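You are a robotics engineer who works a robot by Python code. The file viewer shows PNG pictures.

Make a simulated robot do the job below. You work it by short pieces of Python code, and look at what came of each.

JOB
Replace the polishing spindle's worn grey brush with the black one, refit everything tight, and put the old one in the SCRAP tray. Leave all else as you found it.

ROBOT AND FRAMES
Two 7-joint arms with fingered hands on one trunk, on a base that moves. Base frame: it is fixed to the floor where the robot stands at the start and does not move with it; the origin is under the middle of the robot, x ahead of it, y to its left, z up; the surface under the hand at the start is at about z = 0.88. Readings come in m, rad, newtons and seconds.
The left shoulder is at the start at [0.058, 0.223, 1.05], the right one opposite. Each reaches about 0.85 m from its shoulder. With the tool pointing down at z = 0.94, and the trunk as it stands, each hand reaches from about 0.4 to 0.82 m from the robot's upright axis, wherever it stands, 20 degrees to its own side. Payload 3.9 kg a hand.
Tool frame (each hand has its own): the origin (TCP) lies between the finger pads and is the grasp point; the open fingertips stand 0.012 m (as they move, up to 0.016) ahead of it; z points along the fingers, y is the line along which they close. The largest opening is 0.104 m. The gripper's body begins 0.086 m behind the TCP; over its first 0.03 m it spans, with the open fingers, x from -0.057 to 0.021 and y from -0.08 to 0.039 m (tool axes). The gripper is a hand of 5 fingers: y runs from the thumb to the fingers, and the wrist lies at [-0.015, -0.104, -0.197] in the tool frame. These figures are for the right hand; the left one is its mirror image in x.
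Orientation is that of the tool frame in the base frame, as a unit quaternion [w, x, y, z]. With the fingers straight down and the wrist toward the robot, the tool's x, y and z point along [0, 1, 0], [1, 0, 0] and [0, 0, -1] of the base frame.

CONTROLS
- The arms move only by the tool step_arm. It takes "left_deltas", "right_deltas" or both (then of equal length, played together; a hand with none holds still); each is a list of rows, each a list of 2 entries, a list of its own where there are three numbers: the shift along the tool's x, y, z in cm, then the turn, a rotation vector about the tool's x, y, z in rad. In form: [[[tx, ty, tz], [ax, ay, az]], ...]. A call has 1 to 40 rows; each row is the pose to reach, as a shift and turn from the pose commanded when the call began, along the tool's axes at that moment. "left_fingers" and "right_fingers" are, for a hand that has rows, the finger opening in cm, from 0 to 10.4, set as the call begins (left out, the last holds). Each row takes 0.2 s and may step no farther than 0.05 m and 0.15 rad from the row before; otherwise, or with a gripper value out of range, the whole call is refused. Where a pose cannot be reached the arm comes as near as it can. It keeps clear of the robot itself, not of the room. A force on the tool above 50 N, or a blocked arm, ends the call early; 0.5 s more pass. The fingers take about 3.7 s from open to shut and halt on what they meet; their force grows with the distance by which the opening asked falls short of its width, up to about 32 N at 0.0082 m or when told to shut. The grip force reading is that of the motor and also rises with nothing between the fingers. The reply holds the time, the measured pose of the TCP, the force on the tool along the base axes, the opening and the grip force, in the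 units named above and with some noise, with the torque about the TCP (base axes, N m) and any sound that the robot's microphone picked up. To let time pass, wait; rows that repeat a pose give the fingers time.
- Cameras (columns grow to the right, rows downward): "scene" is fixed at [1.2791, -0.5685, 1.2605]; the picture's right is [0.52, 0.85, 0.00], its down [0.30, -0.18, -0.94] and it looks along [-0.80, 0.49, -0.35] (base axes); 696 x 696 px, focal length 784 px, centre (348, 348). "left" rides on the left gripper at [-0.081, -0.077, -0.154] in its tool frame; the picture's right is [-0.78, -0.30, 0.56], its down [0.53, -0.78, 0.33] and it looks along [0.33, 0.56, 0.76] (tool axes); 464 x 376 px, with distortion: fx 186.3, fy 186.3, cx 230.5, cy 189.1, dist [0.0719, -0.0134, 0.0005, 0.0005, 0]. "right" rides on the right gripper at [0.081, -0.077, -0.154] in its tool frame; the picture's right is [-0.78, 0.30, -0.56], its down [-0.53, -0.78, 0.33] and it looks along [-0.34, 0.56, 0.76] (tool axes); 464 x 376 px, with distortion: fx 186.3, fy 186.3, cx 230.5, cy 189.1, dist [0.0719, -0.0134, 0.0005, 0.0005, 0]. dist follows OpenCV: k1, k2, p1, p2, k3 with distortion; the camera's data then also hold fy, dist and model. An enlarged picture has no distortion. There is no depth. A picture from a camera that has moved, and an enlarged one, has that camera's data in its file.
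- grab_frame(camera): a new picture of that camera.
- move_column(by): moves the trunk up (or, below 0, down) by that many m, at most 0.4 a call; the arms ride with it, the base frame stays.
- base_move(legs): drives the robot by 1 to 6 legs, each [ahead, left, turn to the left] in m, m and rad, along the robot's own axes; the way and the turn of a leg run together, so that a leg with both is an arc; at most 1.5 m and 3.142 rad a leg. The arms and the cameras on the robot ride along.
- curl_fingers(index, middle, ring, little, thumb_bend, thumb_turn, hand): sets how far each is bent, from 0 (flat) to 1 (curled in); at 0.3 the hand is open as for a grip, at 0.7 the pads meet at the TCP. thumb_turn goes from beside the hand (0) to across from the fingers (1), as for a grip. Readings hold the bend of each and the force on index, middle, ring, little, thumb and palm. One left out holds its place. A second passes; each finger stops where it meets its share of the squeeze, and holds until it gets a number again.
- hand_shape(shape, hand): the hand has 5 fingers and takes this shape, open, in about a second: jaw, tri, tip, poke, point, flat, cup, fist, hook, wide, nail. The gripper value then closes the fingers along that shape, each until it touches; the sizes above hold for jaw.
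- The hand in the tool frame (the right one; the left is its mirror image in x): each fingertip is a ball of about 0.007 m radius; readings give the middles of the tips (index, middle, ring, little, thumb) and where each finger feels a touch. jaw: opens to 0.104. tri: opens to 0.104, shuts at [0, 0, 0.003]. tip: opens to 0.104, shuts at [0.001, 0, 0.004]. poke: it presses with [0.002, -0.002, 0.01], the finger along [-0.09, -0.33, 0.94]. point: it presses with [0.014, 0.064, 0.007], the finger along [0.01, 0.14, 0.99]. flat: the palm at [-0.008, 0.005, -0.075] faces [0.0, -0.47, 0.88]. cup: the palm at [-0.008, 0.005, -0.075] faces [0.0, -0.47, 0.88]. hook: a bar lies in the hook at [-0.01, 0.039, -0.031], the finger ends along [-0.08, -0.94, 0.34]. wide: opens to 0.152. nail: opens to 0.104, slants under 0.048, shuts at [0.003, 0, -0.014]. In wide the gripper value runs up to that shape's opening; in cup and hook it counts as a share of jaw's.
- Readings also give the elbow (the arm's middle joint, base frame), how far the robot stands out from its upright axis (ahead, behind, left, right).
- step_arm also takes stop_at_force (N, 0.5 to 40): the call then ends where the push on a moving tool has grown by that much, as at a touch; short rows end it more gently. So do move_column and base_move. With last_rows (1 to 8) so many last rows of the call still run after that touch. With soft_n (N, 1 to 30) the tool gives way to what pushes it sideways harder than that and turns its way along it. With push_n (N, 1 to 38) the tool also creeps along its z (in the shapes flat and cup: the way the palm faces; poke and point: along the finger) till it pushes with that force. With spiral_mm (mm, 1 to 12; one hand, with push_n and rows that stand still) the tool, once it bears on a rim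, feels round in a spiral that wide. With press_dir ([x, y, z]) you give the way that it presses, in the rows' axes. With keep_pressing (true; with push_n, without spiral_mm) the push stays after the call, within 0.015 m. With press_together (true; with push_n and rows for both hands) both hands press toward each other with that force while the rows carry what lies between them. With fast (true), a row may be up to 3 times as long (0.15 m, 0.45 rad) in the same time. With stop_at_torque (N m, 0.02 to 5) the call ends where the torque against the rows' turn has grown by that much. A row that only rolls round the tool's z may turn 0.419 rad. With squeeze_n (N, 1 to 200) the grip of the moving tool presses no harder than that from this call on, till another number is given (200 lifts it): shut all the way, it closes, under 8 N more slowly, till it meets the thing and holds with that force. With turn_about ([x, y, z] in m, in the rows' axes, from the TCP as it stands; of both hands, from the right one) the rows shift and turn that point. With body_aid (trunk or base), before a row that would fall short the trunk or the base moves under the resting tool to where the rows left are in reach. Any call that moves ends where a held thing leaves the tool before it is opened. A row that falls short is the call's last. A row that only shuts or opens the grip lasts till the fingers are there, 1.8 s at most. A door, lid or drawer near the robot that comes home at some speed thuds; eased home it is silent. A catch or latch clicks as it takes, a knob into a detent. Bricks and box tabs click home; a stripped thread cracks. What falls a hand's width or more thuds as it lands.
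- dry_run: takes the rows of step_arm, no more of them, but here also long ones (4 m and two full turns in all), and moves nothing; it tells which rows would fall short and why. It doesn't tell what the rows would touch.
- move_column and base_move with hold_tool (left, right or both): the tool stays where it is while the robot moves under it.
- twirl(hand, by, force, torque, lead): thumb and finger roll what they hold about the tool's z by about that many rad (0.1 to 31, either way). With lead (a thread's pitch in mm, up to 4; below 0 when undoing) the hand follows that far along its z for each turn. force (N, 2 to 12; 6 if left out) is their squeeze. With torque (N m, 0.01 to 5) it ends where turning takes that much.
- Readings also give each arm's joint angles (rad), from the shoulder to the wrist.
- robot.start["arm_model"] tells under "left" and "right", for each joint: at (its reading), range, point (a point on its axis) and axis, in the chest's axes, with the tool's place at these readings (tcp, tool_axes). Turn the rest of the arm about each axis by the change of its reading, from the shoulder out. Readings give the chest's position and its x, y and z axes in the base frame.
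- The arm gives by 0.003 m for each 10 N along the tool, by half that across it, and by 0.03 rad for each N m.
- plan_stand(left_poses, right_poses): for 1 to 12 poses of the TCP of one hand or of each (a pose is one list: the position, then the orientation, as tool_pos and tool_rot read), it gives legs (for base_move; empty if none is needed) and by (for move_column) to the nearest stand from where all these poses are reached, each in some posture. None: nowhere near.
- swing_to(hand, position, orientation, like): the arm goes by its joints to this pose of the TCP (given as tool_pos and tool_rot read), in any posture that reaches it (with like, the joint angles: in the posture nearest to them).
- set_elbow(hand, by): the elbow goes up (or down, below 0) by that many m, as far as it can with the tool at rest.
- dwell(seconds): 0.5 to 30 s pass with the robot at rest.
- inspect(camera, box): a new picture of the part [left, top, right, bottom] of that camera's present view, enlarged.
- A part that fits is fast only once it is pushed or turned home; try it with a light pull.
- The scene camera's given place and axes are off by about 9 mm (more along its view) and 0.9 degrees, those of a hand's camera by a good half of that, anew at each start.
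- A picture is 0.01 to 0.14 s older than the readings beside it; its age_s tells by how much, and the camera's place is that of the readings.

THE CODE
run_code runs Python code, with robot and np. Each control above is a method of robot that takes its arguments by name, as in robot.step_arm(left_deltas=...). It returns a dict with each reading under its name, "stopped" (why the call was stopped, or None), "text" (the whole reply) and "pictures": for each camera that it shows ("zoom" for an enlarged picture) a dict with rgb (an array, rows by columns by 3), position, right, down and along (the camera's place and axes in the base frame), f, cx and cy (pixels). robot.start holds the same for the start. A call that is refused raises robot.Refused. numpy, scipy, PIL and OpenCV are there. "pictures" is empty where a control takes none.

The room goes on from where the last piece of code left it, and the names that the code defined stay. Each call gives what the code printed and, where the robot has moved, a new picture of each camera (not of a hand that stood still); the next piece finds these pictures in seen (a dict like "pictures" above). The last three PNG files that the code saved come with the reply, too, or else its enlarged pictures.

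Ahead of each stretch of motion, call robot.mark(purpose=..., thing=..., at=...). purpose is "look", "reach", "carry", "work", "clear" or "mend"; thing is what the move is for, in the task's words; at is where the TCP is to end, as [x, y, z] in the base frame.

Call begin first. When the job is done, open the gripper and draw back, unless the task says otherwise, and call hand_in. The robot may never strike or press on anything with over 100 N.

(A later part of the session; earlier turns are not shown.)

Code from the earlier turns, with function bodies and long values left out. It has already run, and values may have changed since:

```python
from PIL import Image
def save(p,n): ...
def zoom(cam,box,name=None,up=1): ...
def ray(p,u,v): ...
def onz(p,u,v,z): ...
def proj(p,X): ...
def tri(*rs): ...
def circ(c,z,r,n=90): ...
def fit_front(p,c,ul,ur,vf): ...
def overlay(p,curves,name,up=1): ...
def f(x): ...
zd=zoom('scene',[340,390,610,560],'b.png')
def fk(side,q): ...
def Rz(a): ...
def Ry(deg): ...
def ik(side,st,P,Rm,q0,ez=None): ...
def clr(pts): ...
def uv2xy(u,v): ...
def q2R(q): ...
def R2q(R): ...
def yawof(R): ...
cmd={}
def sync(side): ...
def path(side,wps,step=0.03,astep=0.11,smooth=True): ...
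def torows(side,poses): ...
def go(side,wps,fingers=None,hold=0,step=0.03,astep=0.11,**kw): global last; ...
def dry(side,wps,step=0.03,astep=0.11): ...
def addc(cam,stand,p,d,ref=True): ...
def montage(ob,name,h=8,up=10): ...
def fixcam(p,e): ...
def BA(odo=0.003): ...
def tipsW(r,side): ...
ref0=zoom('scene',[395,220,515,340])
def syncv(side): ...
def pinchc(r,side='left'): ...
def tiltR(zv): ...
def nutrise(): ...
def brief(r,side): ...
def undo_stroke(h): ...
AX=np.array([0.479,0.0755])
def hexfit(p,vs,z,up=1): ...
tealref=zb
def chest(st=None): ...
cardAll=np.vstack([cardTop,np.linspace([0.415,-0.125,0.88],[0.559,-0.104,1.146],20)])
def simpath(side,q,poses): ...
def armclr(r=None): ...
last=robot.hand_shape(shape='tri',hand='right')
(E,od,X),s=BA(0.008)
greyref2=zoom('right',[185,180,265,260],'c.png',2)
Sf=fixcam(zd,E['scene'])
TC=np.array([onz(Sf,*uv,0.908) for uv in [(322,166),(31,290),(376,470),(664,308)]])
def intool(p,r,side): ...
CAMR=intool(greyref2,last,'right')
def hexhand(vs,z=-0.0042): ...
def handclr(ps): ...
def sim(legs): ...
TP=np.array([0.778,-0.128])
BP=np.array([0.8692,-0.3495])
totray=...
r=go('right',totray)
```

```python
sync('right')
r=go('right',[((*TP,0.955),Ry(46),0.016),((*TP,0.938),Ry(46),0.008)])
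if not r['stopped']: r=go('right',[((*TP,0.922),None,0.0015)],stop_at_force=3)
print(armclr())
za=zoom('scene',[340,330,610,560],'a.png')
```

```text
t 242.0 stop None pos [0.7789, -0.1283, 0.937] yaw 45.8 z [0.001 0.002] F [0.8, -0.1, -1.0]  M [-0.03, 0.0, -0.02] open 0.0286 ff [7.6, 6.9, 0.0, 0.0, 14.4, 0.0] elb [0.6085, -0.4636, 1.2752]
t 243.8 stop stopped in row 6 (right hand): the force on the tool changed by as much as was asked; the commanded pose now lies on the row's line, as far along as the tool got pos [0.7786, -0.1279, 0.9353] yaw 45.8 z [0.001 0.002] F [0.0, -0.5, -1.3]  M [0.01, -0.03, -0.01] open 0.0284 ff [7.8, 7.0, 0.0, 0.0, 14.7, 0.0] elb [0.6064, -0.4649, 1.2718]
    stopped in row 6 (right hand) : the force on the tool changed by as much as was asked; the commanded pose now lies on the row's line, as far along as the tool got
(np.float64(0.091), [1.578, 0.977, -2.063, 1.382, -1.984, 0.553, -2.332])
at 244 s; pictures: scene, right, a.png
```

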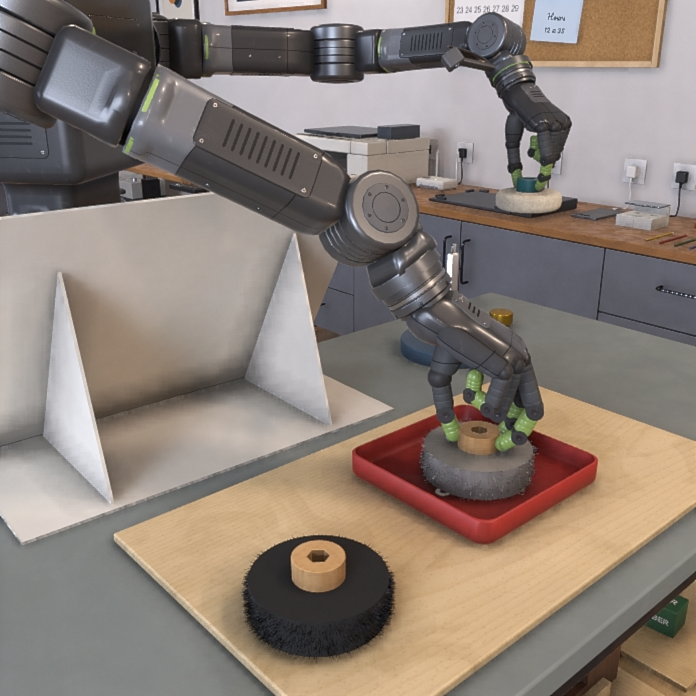

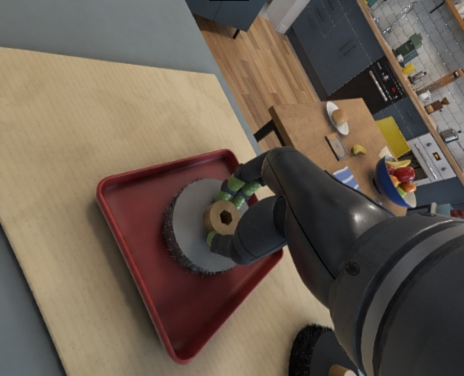

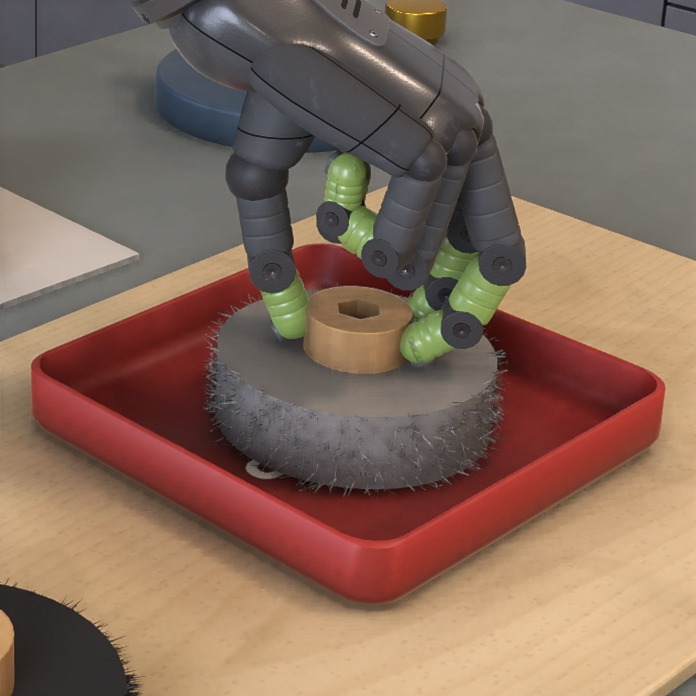

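```python
robot.mark(purpose='clear',thing="worn grey brush",at=[0.778,-0.128,0.975])
p=cmd['right'][0]-[0,0,0.0015]
r=go('right',[(p,None),(p,None),(p,None),(p,None),(p+[0,0,0.012],None,0.006),((*TP,0.972),Ry(46),0.013)],fingers=5.8)
robot.mark(purpose='reach',thing="black brush",at=[0.869,-0.3495,0.927])
r=go('right',[((0.79,-0.155,0.985),Ry(42),0.02),((0.86,-0.325,0.982),Ry(28),0.025),((*BP,0.962),Ry(27),0.012)],hold=1)
print(armclr())
sim(dict(b2=[((*BP,0.927),Ry(27))]))
za=zoom('scene',[215,450,425,660],'a.png')
zb=zoom('right',[165,170,265,270],'b.png',2)
```

```text
t 245.9 stop None pos [0.7767, -0.127, 0.9717] yaw 45.8 z [0.001 0.002] F [0.2, 0.0, -1.3]  M [-0.01, 0.02, -0.02] open 0.0582 ff [0.0, 0.0, 0.1, 0.1, 0.0, 0.0] elb [0.6068, -0.4748, 1.2847]
t 248.8 stop None pos [0.8676, -0.3523, 0.9631] yaw 26.9 z [0.001 0.002] F [-0.6, -0.2, -0.1]  M [0.02, 0.0, 0.02] open 0.0582 ff [0.1, 0.0, 0.0, 0.1, 0.0, 0.0] elb [0.569, -0.5992, 1.2713]
(np.float64(0.093), [1.62, 1.414, -2.012, 1.368, -1.834, 0.593, -2.581])
b2 2 [ 1.54  1.35 -2.05  1.3  -1.83  0.49 -2.54] [ 0.578 -0.584  1.265] minclr 0.08 0.0 cam,hand [0.182 0.183]
at 249 s; pictures: scene, right, a.png, b.png
```

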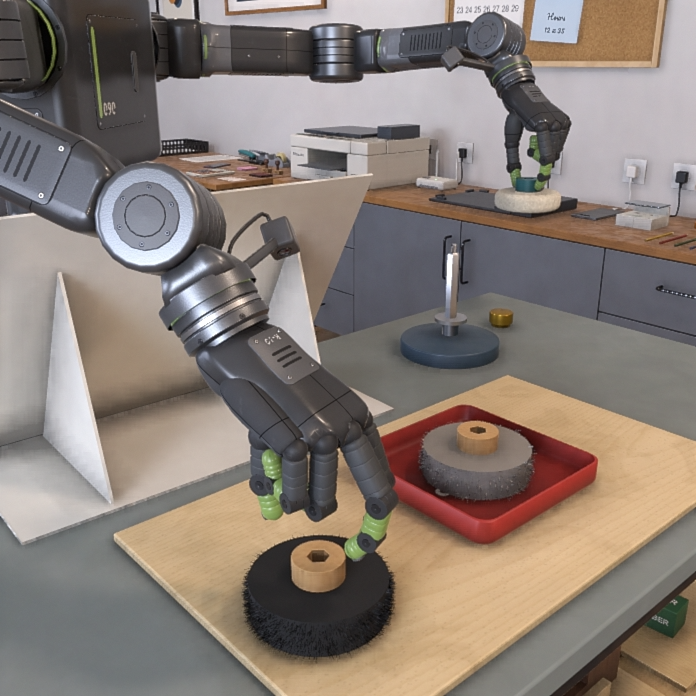

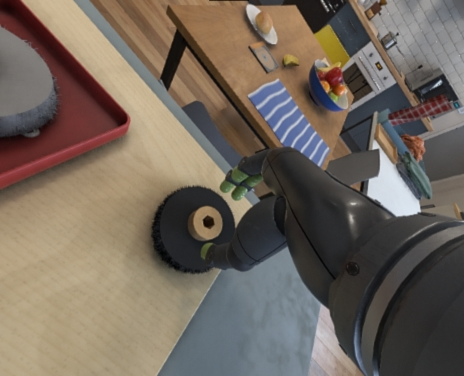

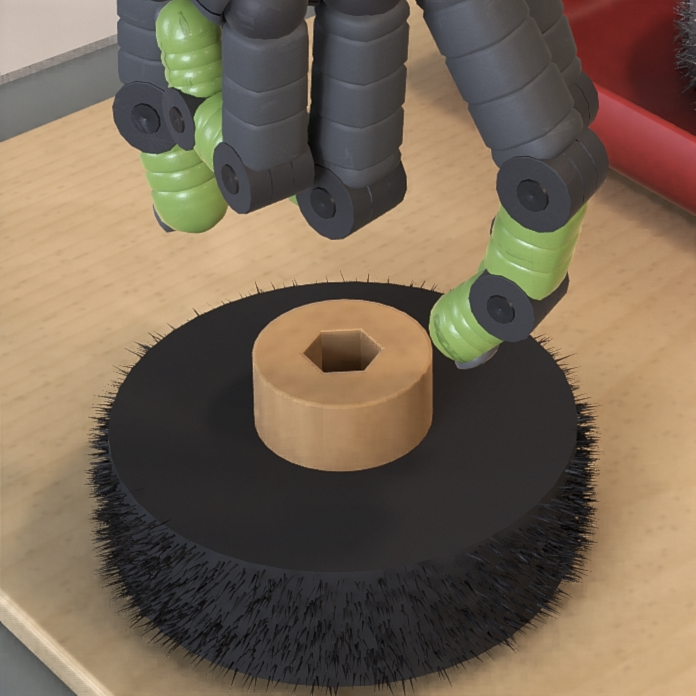

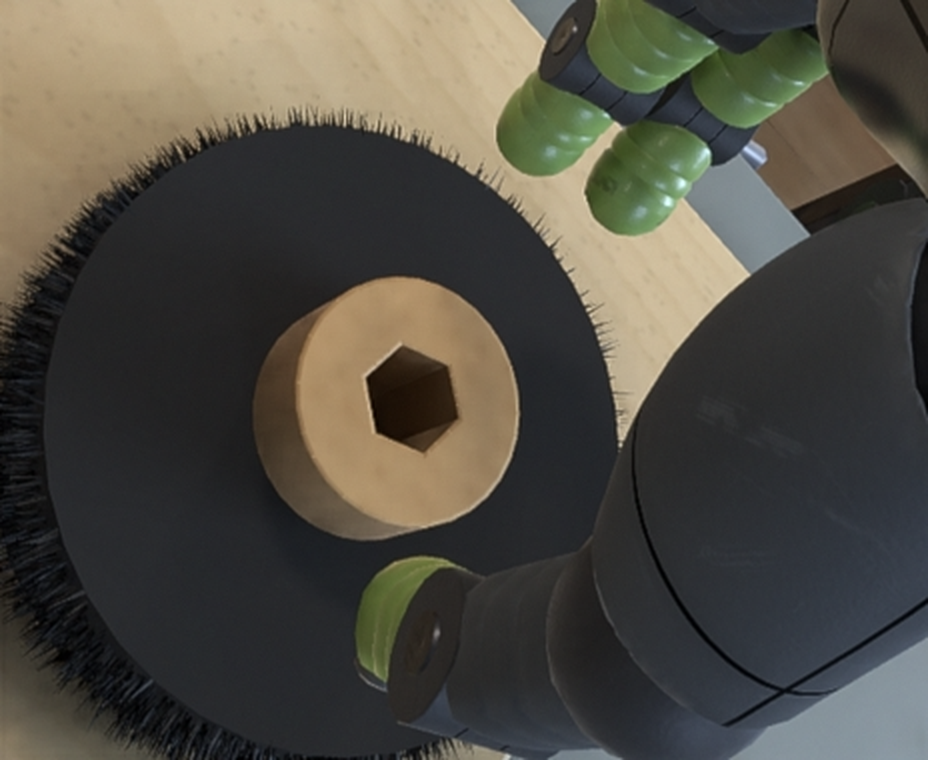

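```python
pf=fixcam(zb,E['right']);sf=fixcam(za,E['scene']);T=tipsW(last,'right')
print(proj(pf,T[[0,1,4]])*2, proj(sf,T[[0,1,4]]))
hv=[(401,343),(448,367),(459,421),(423,453),(375,432),(365,376)]
hc=np.mean(hv,0)
Xh,res=tri(ray(pf,*(hc/2)),ray(sf,343,351));print(Xh,res)
hexfit(pf,hv,Xh[2],2);hexfit(pf,hv,0.932,2)
print(onz(sf,343,351,0.932))
```

```text
[[532.62374045 137.60384574]
 [623.94058826 200.07461434]
 [411.1427896  633.63239699]] [[498.68578223 260.91270589]
 [454.48379089 308.47455563]
 [186.34313845 183.57771902]]
[ 0.8697249  -0.35073371  0.93131764] [np.float64(0.00015143930335301728), np.float64(0.00015143930335311198)]
c [ 0.8698 -0.3509  0.9313] r [0.0087 0.0084 0.0087 0.0085 0.0085 0.0085] ang [3.9 1.8 1.5 3.3 2.5 2.2] mean 2.5
c [ 0.8694 -0.3508  0.932 ] r [0.0087 0.0084 0.0087 0.0084 0.0084 0.0085] ang [3.9 1.8 1.5 3.3 2.5 2.2] mean 2.5
[ 0.87062502 -0.3510546   0.932     ]
at 249 s; pictures: none, as the robot has not moved
```

```python
sync('right')
g=np.array([0.8697,-0.3508,0.928])-Ry(27)@[-0.0005,-0.0012,0]
robot.mark(purpose='reach',thing="black brush",at=g.round(4).tolist())
r=go('right',[(g+[0,0,0.012],Ry(27),0.009),(g,Ry(27),0.006)],fingers=5.0,hold=1)
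print(armclr())
if not r['stopped'] and np.linalg.norm(r['right_contact_force'])<3:
    sync('right')
    r=go('right',[(g,Ry(27))],fingers=0,squeeze_n=18,hold=7)
    print(r['right_grasp_force'],r.get('right_touch'))
za=zoom('scene',[215,450,425,660],'a.png')
zb=zoom('right',[185,180,265,260],'b.png',2)
```

```text
t 250.2 stop None pos [0.8728, -0.348, 0.9299] yaw 26.8 z [0.004 0.002] F [0.0, -1.7, 4.1]  M [-0.03, 0.0, -0.01] open 0.0497 ff [0.3, 1.0, 0.0, 0.1, 2.3, 0.1] elb [0.5797, -0.5815, 1.2701]
(np.float64(0.084), [1.585, 1.346, -2.11, 1.297, -1.815, 0.471, -2.536])
at 250 s; pictures: scene, right, a.png, b.png
```

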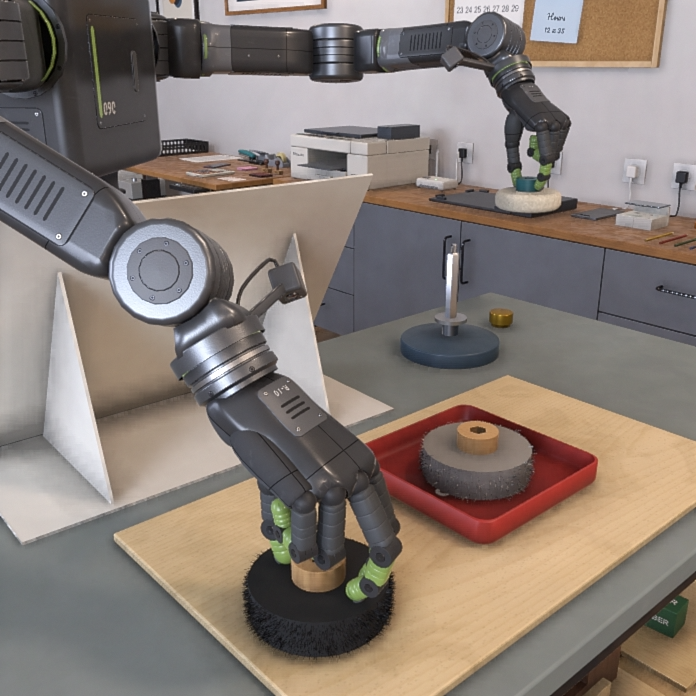

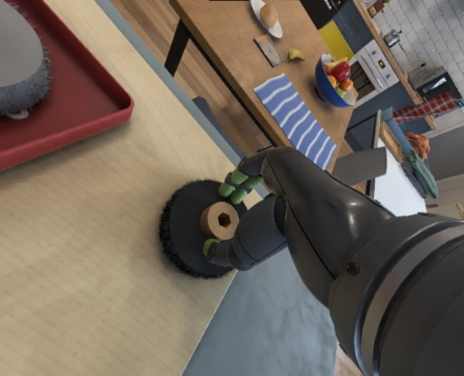

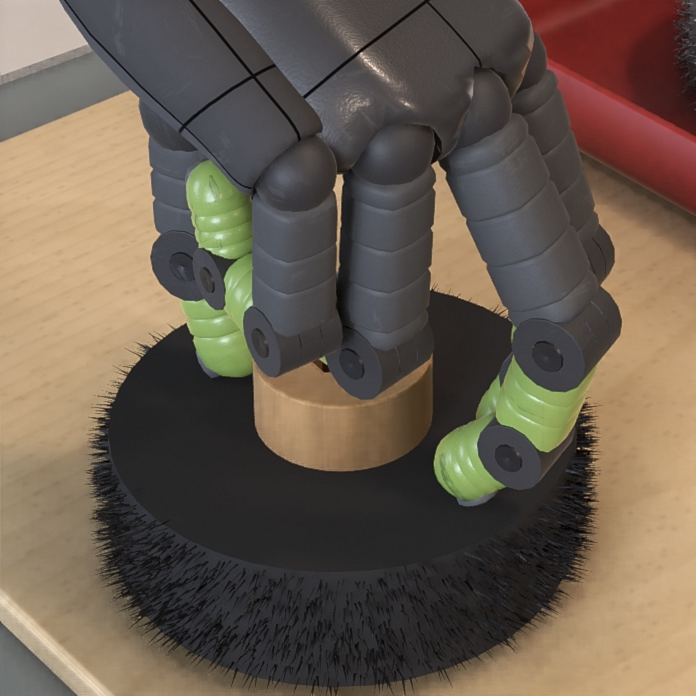

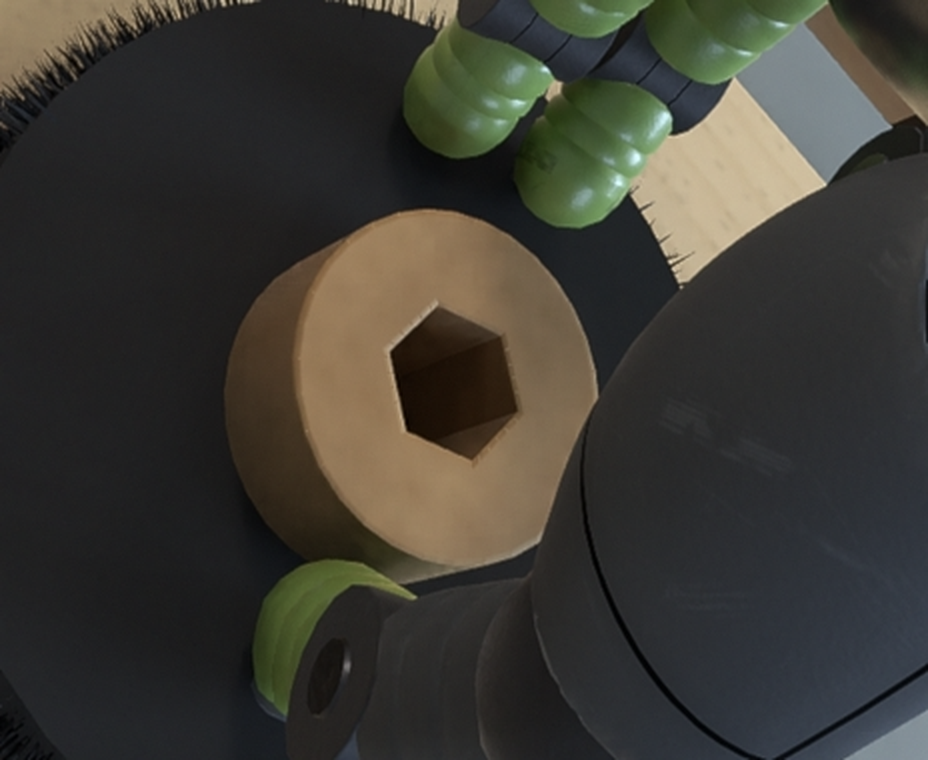

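```python
hexhand([(437,301),(503,333),(520,412),(474,463),(403,432),(388,350)])
p=cmd['right'][0]+[0,0,0.0025]+Ry(27)@[0,-0.002,0]
r=go('right',[(p,None)],fingers=0,squeeze_n=18,hold=7)
print(r['right_grasp_force'],r.get('right_touch'))
za=zoom('scene',[215,450,425,660],'a.png')
zb=zoom('right',[185,180,265,260],'b.png',2)
```

```text
c [-0.0004 -0.0054 -0.0042] r [0.0087 0.0087 0.0086 0.0087 0.0088 0.0085] ang [53.3 53.7 53.9 52.8 54.4 53.6] mean 53.6
t 252.2 stop None pos [0.8687, -0.3498, 0.93] yaw 27.1 z [0. 0.] F [-0.4, -0.4, 1.5] [-0.81, -0.33, 2.09] M [-0.01, 0.05, 0.0] open 0.028 ff [9.4, 8.8, 0.0, 0.1, 19.0, 0.1] elb [0.5767, -0.582, 1.2697]
18.2 [[0.0075, 0.0159, 0.0038], [-0.0078, 0.0162, 0.0044], None, None, [-0.0003, -0.021, 0.004]]
at 252 s; pictures: scene, right, a.png, b.png
```

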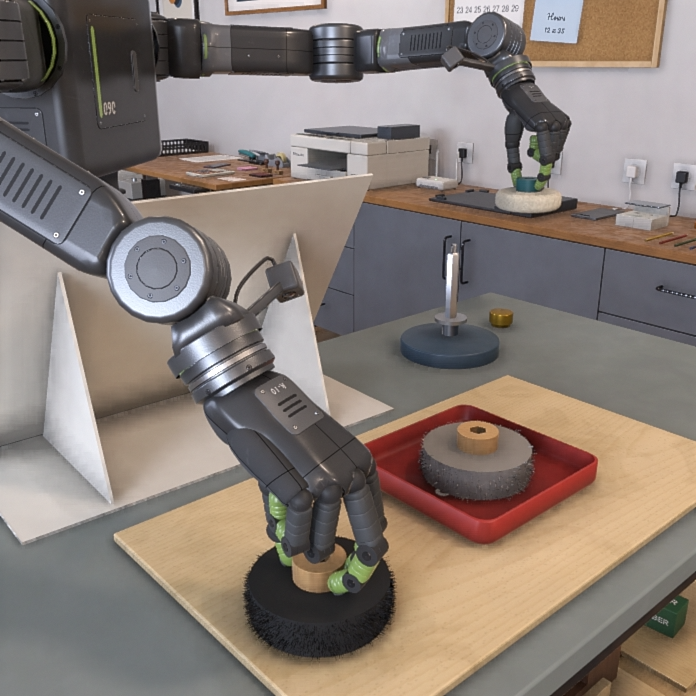

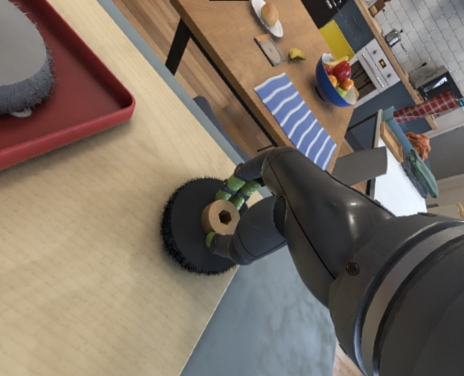

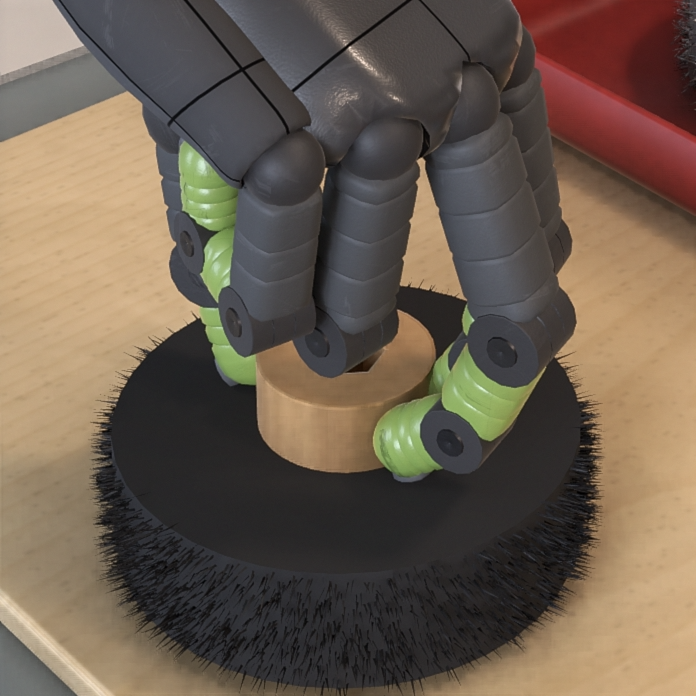

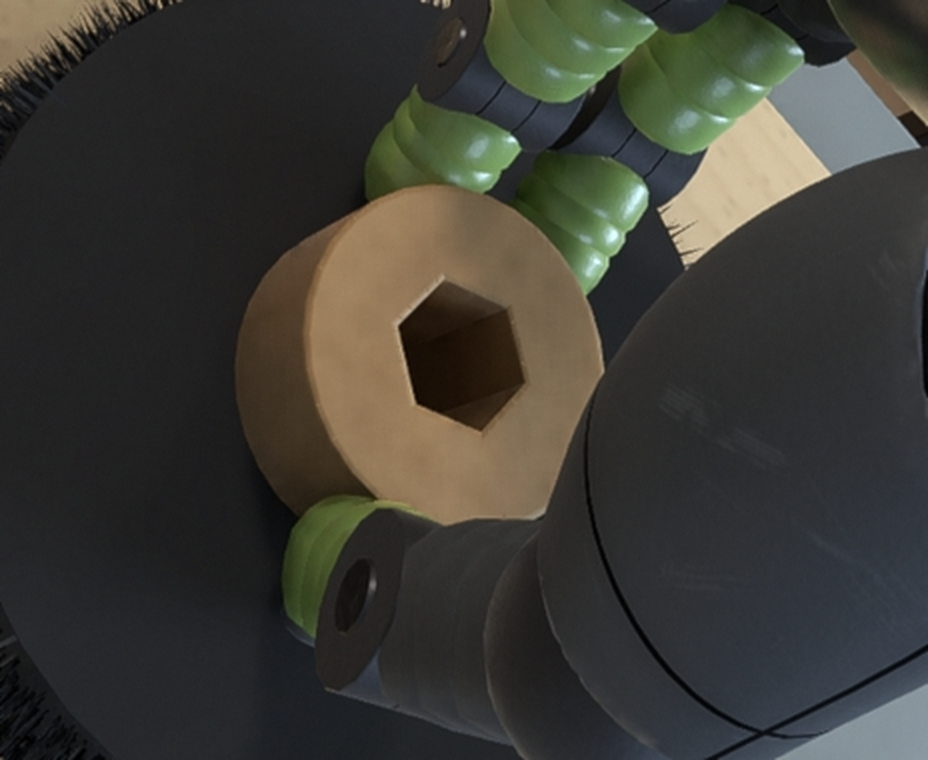

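```python
sync('right');p=cmd['right'][0]
back=[(p+[0,0,0.02],None,0.01),((0.862,-0.33,1.02),Ry(28),0.025),((0.80,-0.15,1.10),Ry(32)),((0.68,0.01,1.13),Ry(35)),((0.53,0.07,1.125),Ry(35)),((0.485,0.0755,1.105),Ry(35),0.018),((0.4787,0.0752,1.083),Ry(35),0.008)]
sim(dict(back=back))
robot.mark(purpose='carry',thing="black brush",at=[0.479,0.0755,0.973])
r=go('right',back,hold=1)
print(armclr())
za=zoom('scene',[395,170,535,310],'a.png')
zb=zoom('right',[185,180,265,260],'b.png',2)
zc=zoom('left',[330,0,464,130],'c.png',2)
```

```text
back 31 [ 1.82  0.28 -1.9   1.62 -2.    1.33 -1.46] [ 0.54  -0.257  1.354] minclr 0.087 0.0 cam,hand [0.153 0.137]
t 259.7 stop None pos [0.4802, 0.0743, 1.0823] yaw 35.0 z [0.001 0.002] F [0.4, 0.0, -1.4]  M [-0.03, -0.05, -0.01] open 0.0278 ff [10.0, 9.8, 0.0, 0.0, 18.0, 0.0] elb [0.543, -0.259, 1.3586]
(np.float64(0.194), [1.836, 0.293, -1.913, 1.641, -2.0, 1.325, -1.443])
at 260 s; pictures: scene, right, a.png, b.png, c.png
```

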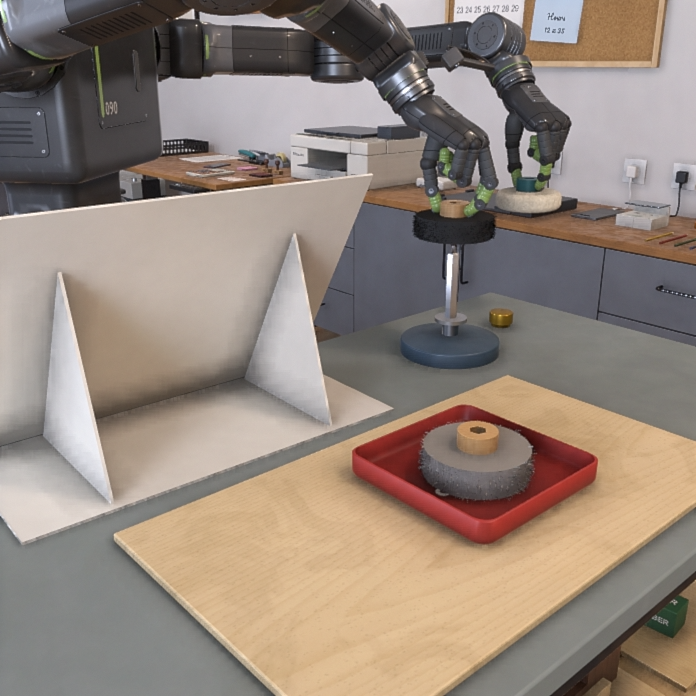

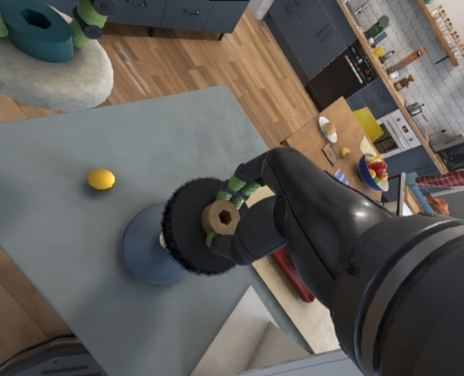

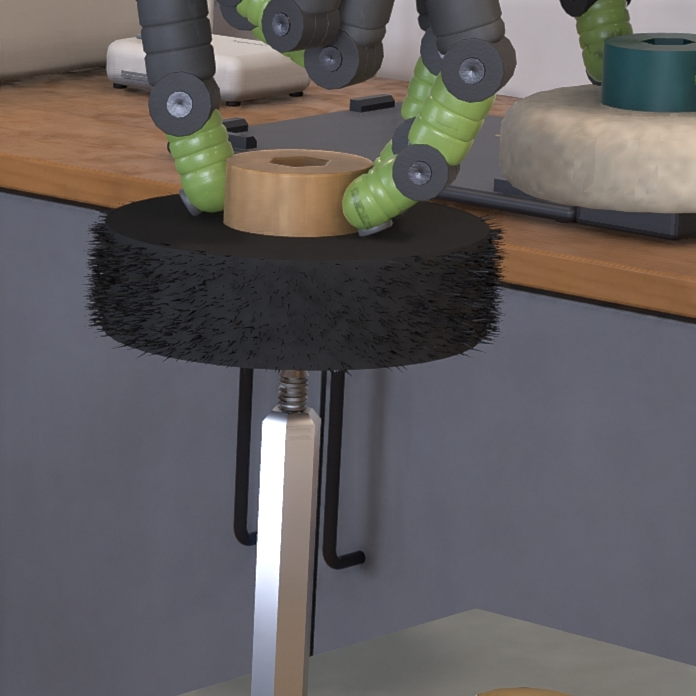

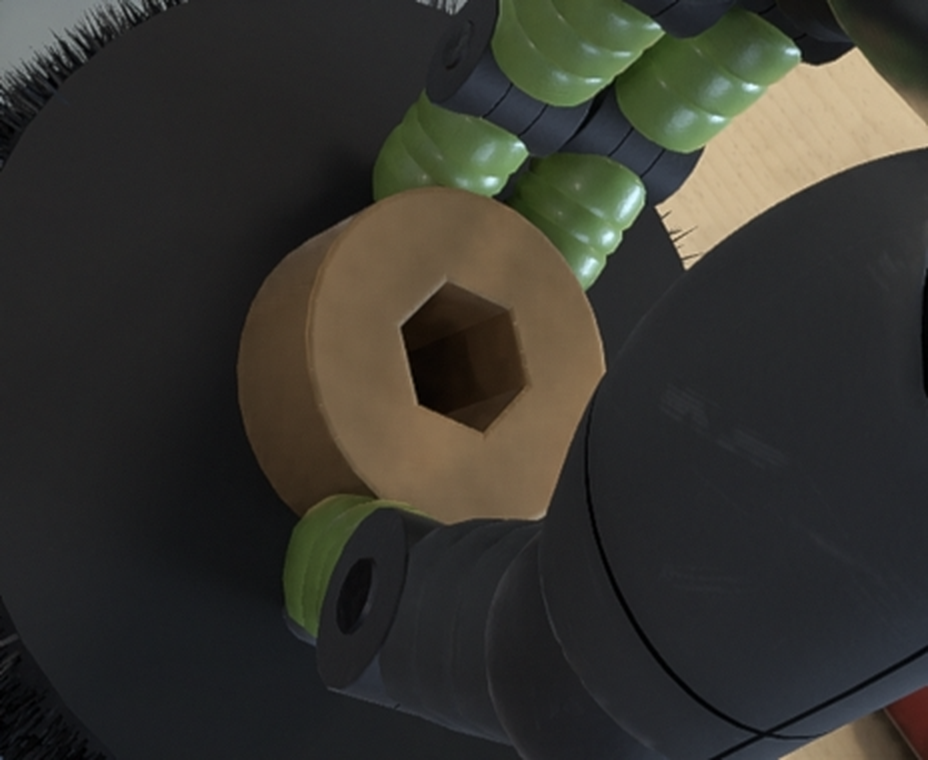

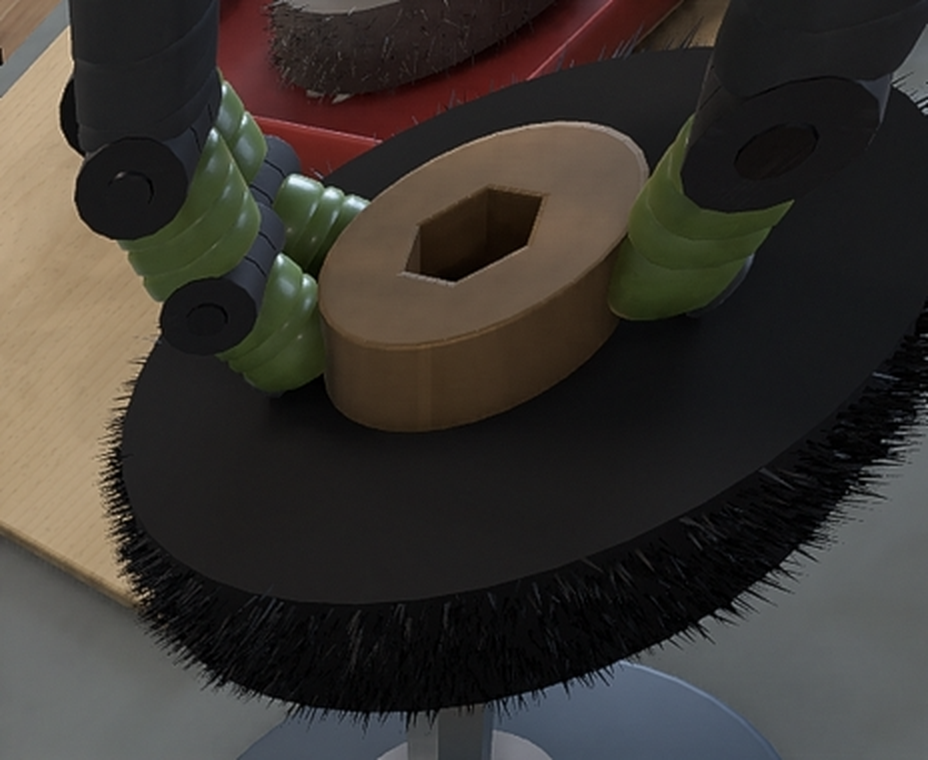

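```python
sync('right');a=(0.4789,0.0751)
robot.mark(purpose='carry',thing="black brush",at=[0.479,0.0755,0.973])
r=go('right',[((*a,1.074),Ry(35),0.004),((*a,1.05),None,0.002),((*a,0.98),None,0.005),((*a,0.966),None,0.0018)],stop_at_force=7)
print(armclr())
za=zoom('scene',[385,220,525,380],'a.png')
zb=zoom('right',[185,180,265,260],'b.png',2)
```

```text
t 267.6 stop stopped in row 37 (right hand): the force on the tool changed by as much as was asked; the commanded pose now lies on the row's line, as far along as the tool got pos [0.4802, 0.0758, 0.9724] yaw 35.0 z [0.003 0.001] F [2.7, 1.9, -2.1]  M [0.01, -0.06, -0.03] open 0.0272 ff [9.5, 11.6, 0.0, 0.1, 16.6, 0.0] elb [0.5393, -0.2405, 1.2951]
    stopped in row 37 (right hand) : the force on the tool changed by as much as was asked; the commanded pose now lies on the row's line, as far along as the tool got
(np.float64(0.124), [1.646, 0.246, -2.018, 1.578, -2.197, 1.223, -1.316])
at 268 s; pictures: scene, right, a.png, b.png
```

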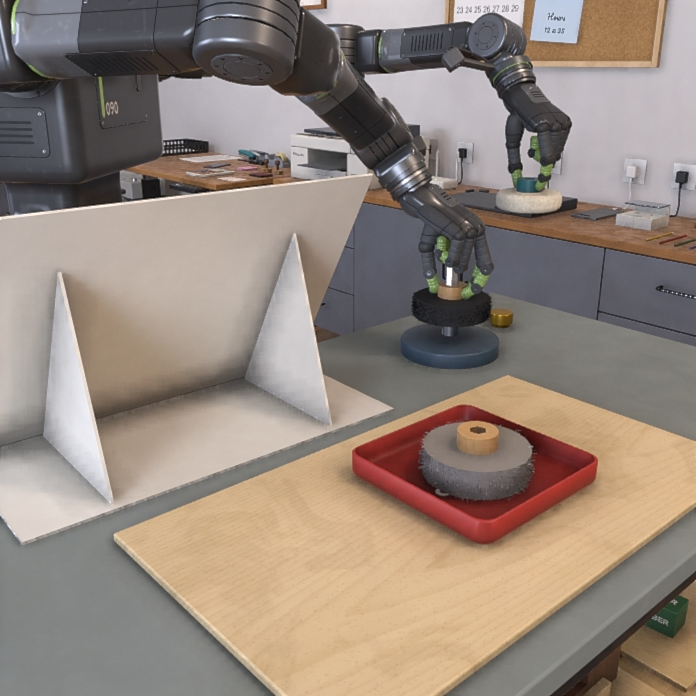

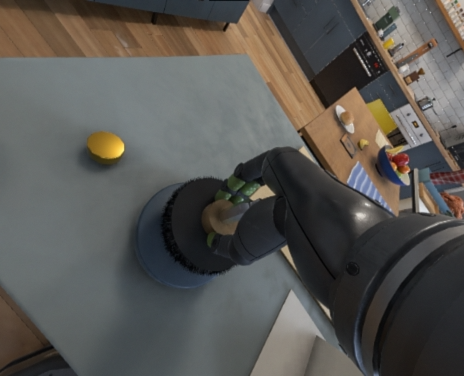

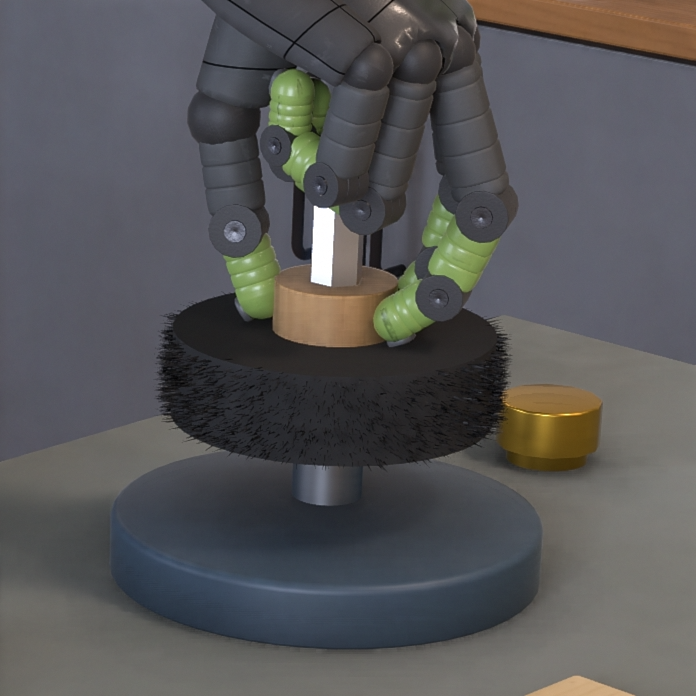

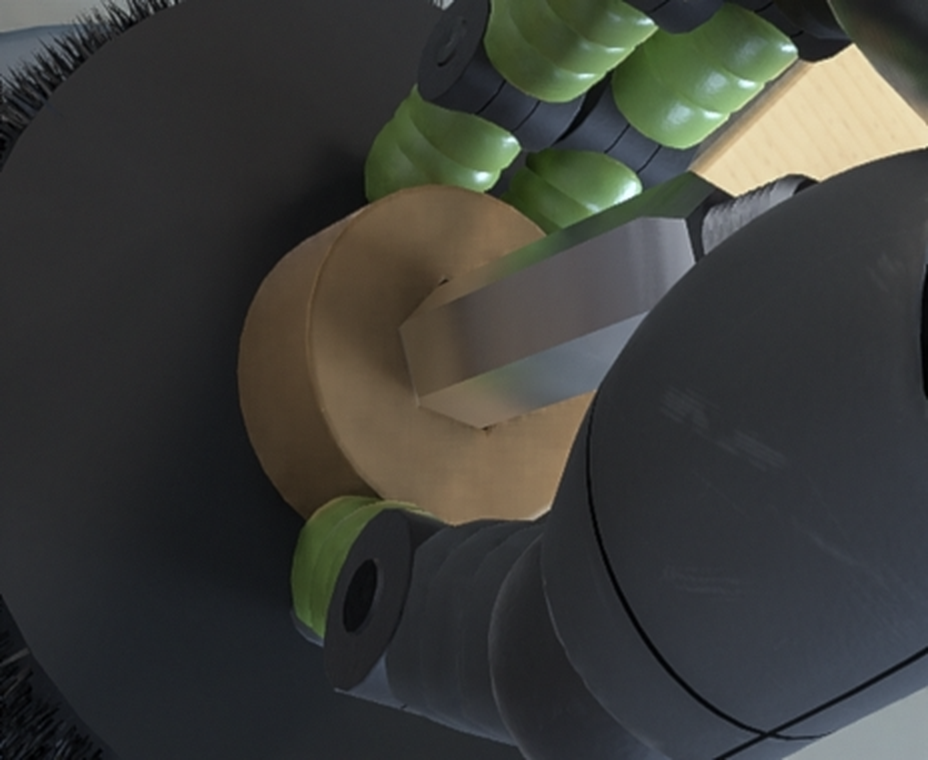

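```python
robot.mark(purpose='clear',thing="black brush",at=[0.64,-0.01,1.28])
p=cmd['right'][0]
r=go('right',[(p,None),(p,None),(p,None),(p,None),(p+[0,0,0.012],None,0.006),(p+[0,0,0.09],None,0.016),((0.50,0.068,1.12),Ry(37),0.028),((0.62,0.0,1.26),Ry(48),0.033),((0.64,-0.01,1.28),Ry(50),0.016)],fingers=6.0)
print(armclr())
z0=zoom('scene',[385,220,525,380],'c.png')
if not r['stopped']:
    sync('left')
    robot.mark(purpose='carry',thing="white wheel",at=[0.479,0.0755,1.018])
    r=go('left',[((0.418,0.248,1.095),Ry(3),0.013),((0.47,0.10,1.10),Ry(22),0.025),((0.4795,0.0758,1.094),Ry(25),0.012),((0.4795,0.0758,1.081),Ry(25),0.007)],hold=1)
za=zoom('scene',[395,170,535,310],'a.png')
zb=zoom('left',[180,170,290,270],'b.png',2)
```

```text
t 274.3 stop None pos [0.6377, -0.0078, 1.2795] yaw 50.2 z [-0.004 -0.005] F [0.7, -0.6, 0.0]  M [-0.01, 0.01, 0.01] open 0.0619 ff [0.1, 0.0, 0.0, 0.0, 0.0, 0.0] elb [0.58, -0.3941, 1.4072]
(np.float64(0.246), [2.087, 0.693, -1.738, 1.447, -1.632, 1.309, -2.384])
t 278.2 stop None pos [0.4795, 0.0745, 1.0837] yaw 24.7 z [-0.001  0.003] F [-0.3, -0.1, -0.9]  M [-0.01, -0.01, 0.0] open 0.0294 ff [16.1, 0.0, 0.0, 0.1, 16.1, 0.1] elb [0.0891, 0.1393, 1.3005]
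at 278 s; pictures: scene, right, left, c.png, a.png, b.png
```

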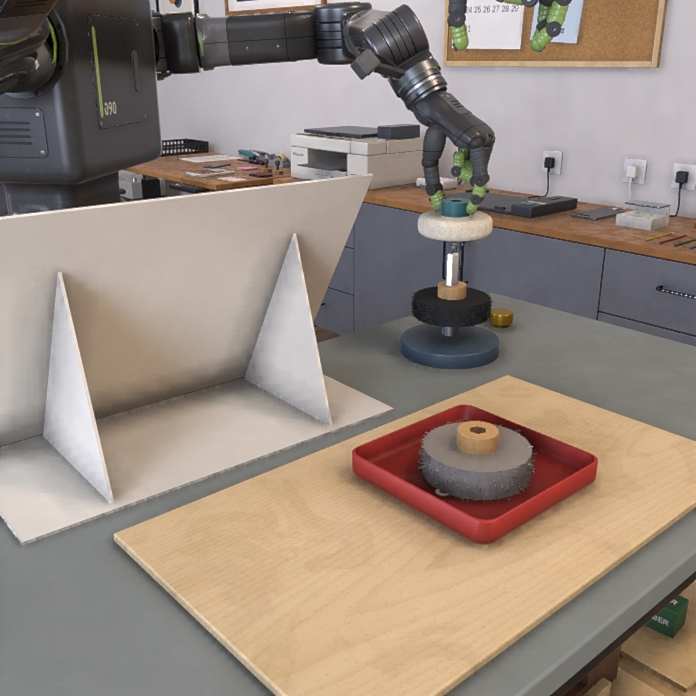

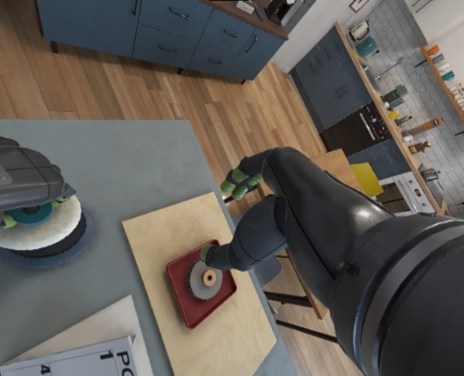

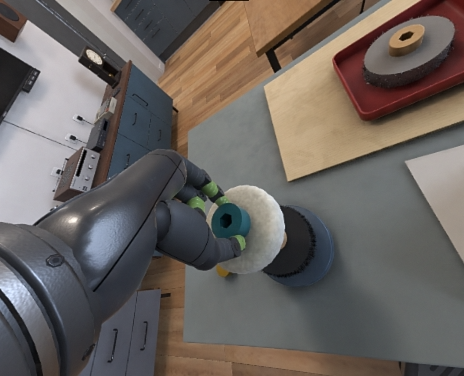

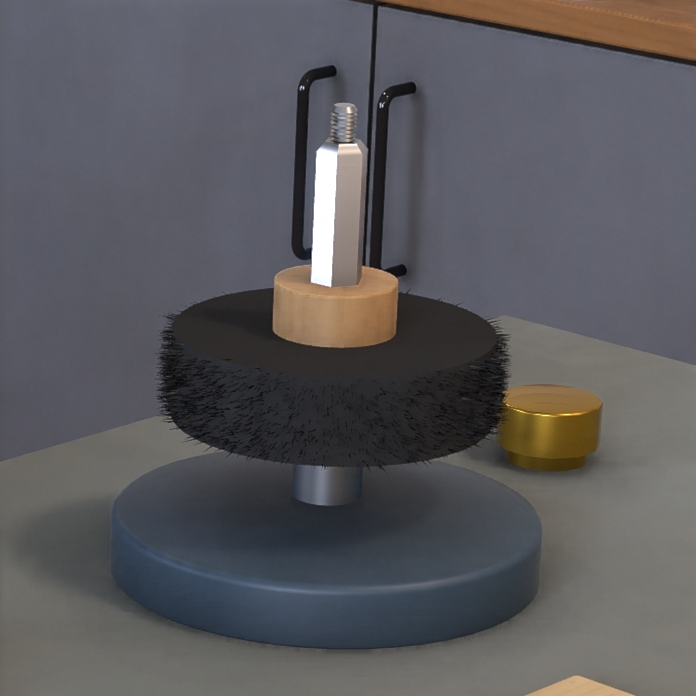

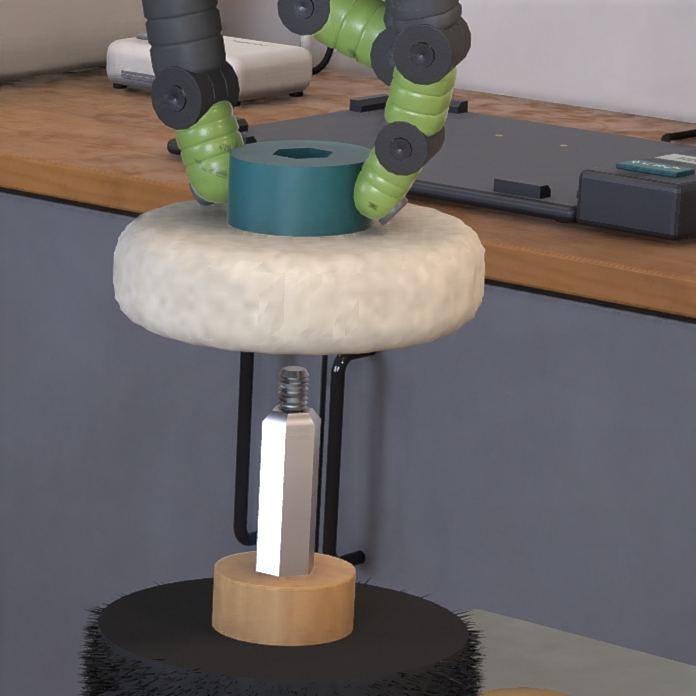

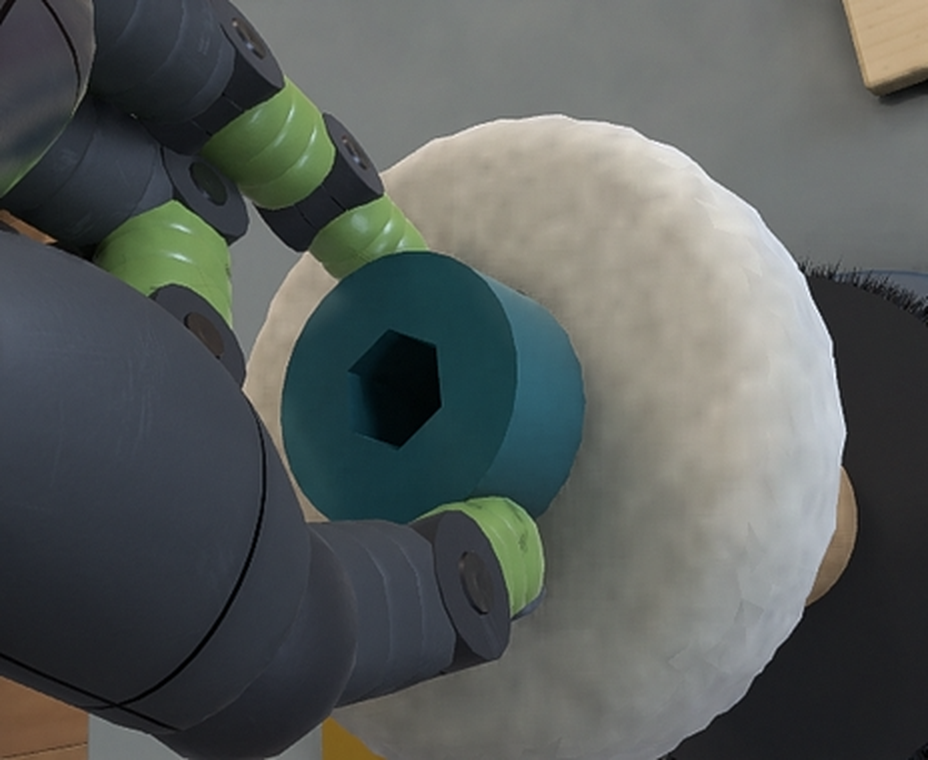

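```python
pf=fixcam(zb,E['left'])
c,ang=hexfit(pf,[(391,329),(437,346),(442,406),(399,448),(352,431),(349,372)],last['left_tool_pos'][2]+0.0042,2)
c0,ang0=hexfit(fixcam(tealref,E['left']),[(397,320),(442,337),(447,397),(403,440),(357,421),(354,363)],1.0223,2)
dy=np.clip(10.3-ang,-5,5);dp=np.clip((c0-c)[:2],-0.002,0.002);print(dy,dp)
sync('left');a=cmd['left'][0][:2]+dp;yw=yawof(cmd['left'][1])+dy
r=go('left',[((*a,1.075),Ry(yw),0.003),((*a,1.052),None,0.002),((*a,1.024),None,0.005),((*a,1.012),None,0.0018)],stop_at_force=6)
za=zoom('scene',[395,220,515,340])
Image.fromarray(np.hstack([ref0['rgb'],za['rgb']])).save('a.png')
zb=zoom('left',[180,170,290,270],'b.png',2)
```

```text
c [0.4785 0.0733 1.0879] r [0.0082 0.0082 0.0083 0.008  0.0084 0.0083] ang [ 8.8  8.7 10.  10.1  9.2 10.6] mean 9.5
c [0.4789 0.0753 1.0223] r [0.0083 0.0082 0.0083 0.0082 0.0083 0.0083] ang [ 7.8  9.   9.8  8.9  8.7 10.4] mean 9.1
0.7602641577530473 [0.00040956 0.00198447]
t 281.6 stop stopped in row 14 (left hand): the force on the tool changed by as much as was asked; the commanded pose now lies on the row's line, as far along as the tool got pos [0.4797, 0.0789, 1.0621] yaw 25.6 z [0. 0.] F [-0.5, -0.3, -0.3]  M [0.0, -0.01, -0.01] open 0.0293 ff [15.4, 0.1, 0.0, 0.0, 15.4, 0.0] elb [0.0907, 0.1406, 1.2905]
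    stopped in row 14 (left hand) : the force on the tool changed by as much as was asked; the commanded pose now lies on the row's line, as far along as the tool got
at 282 s; pictures: scene, left, a.png, b.png
```

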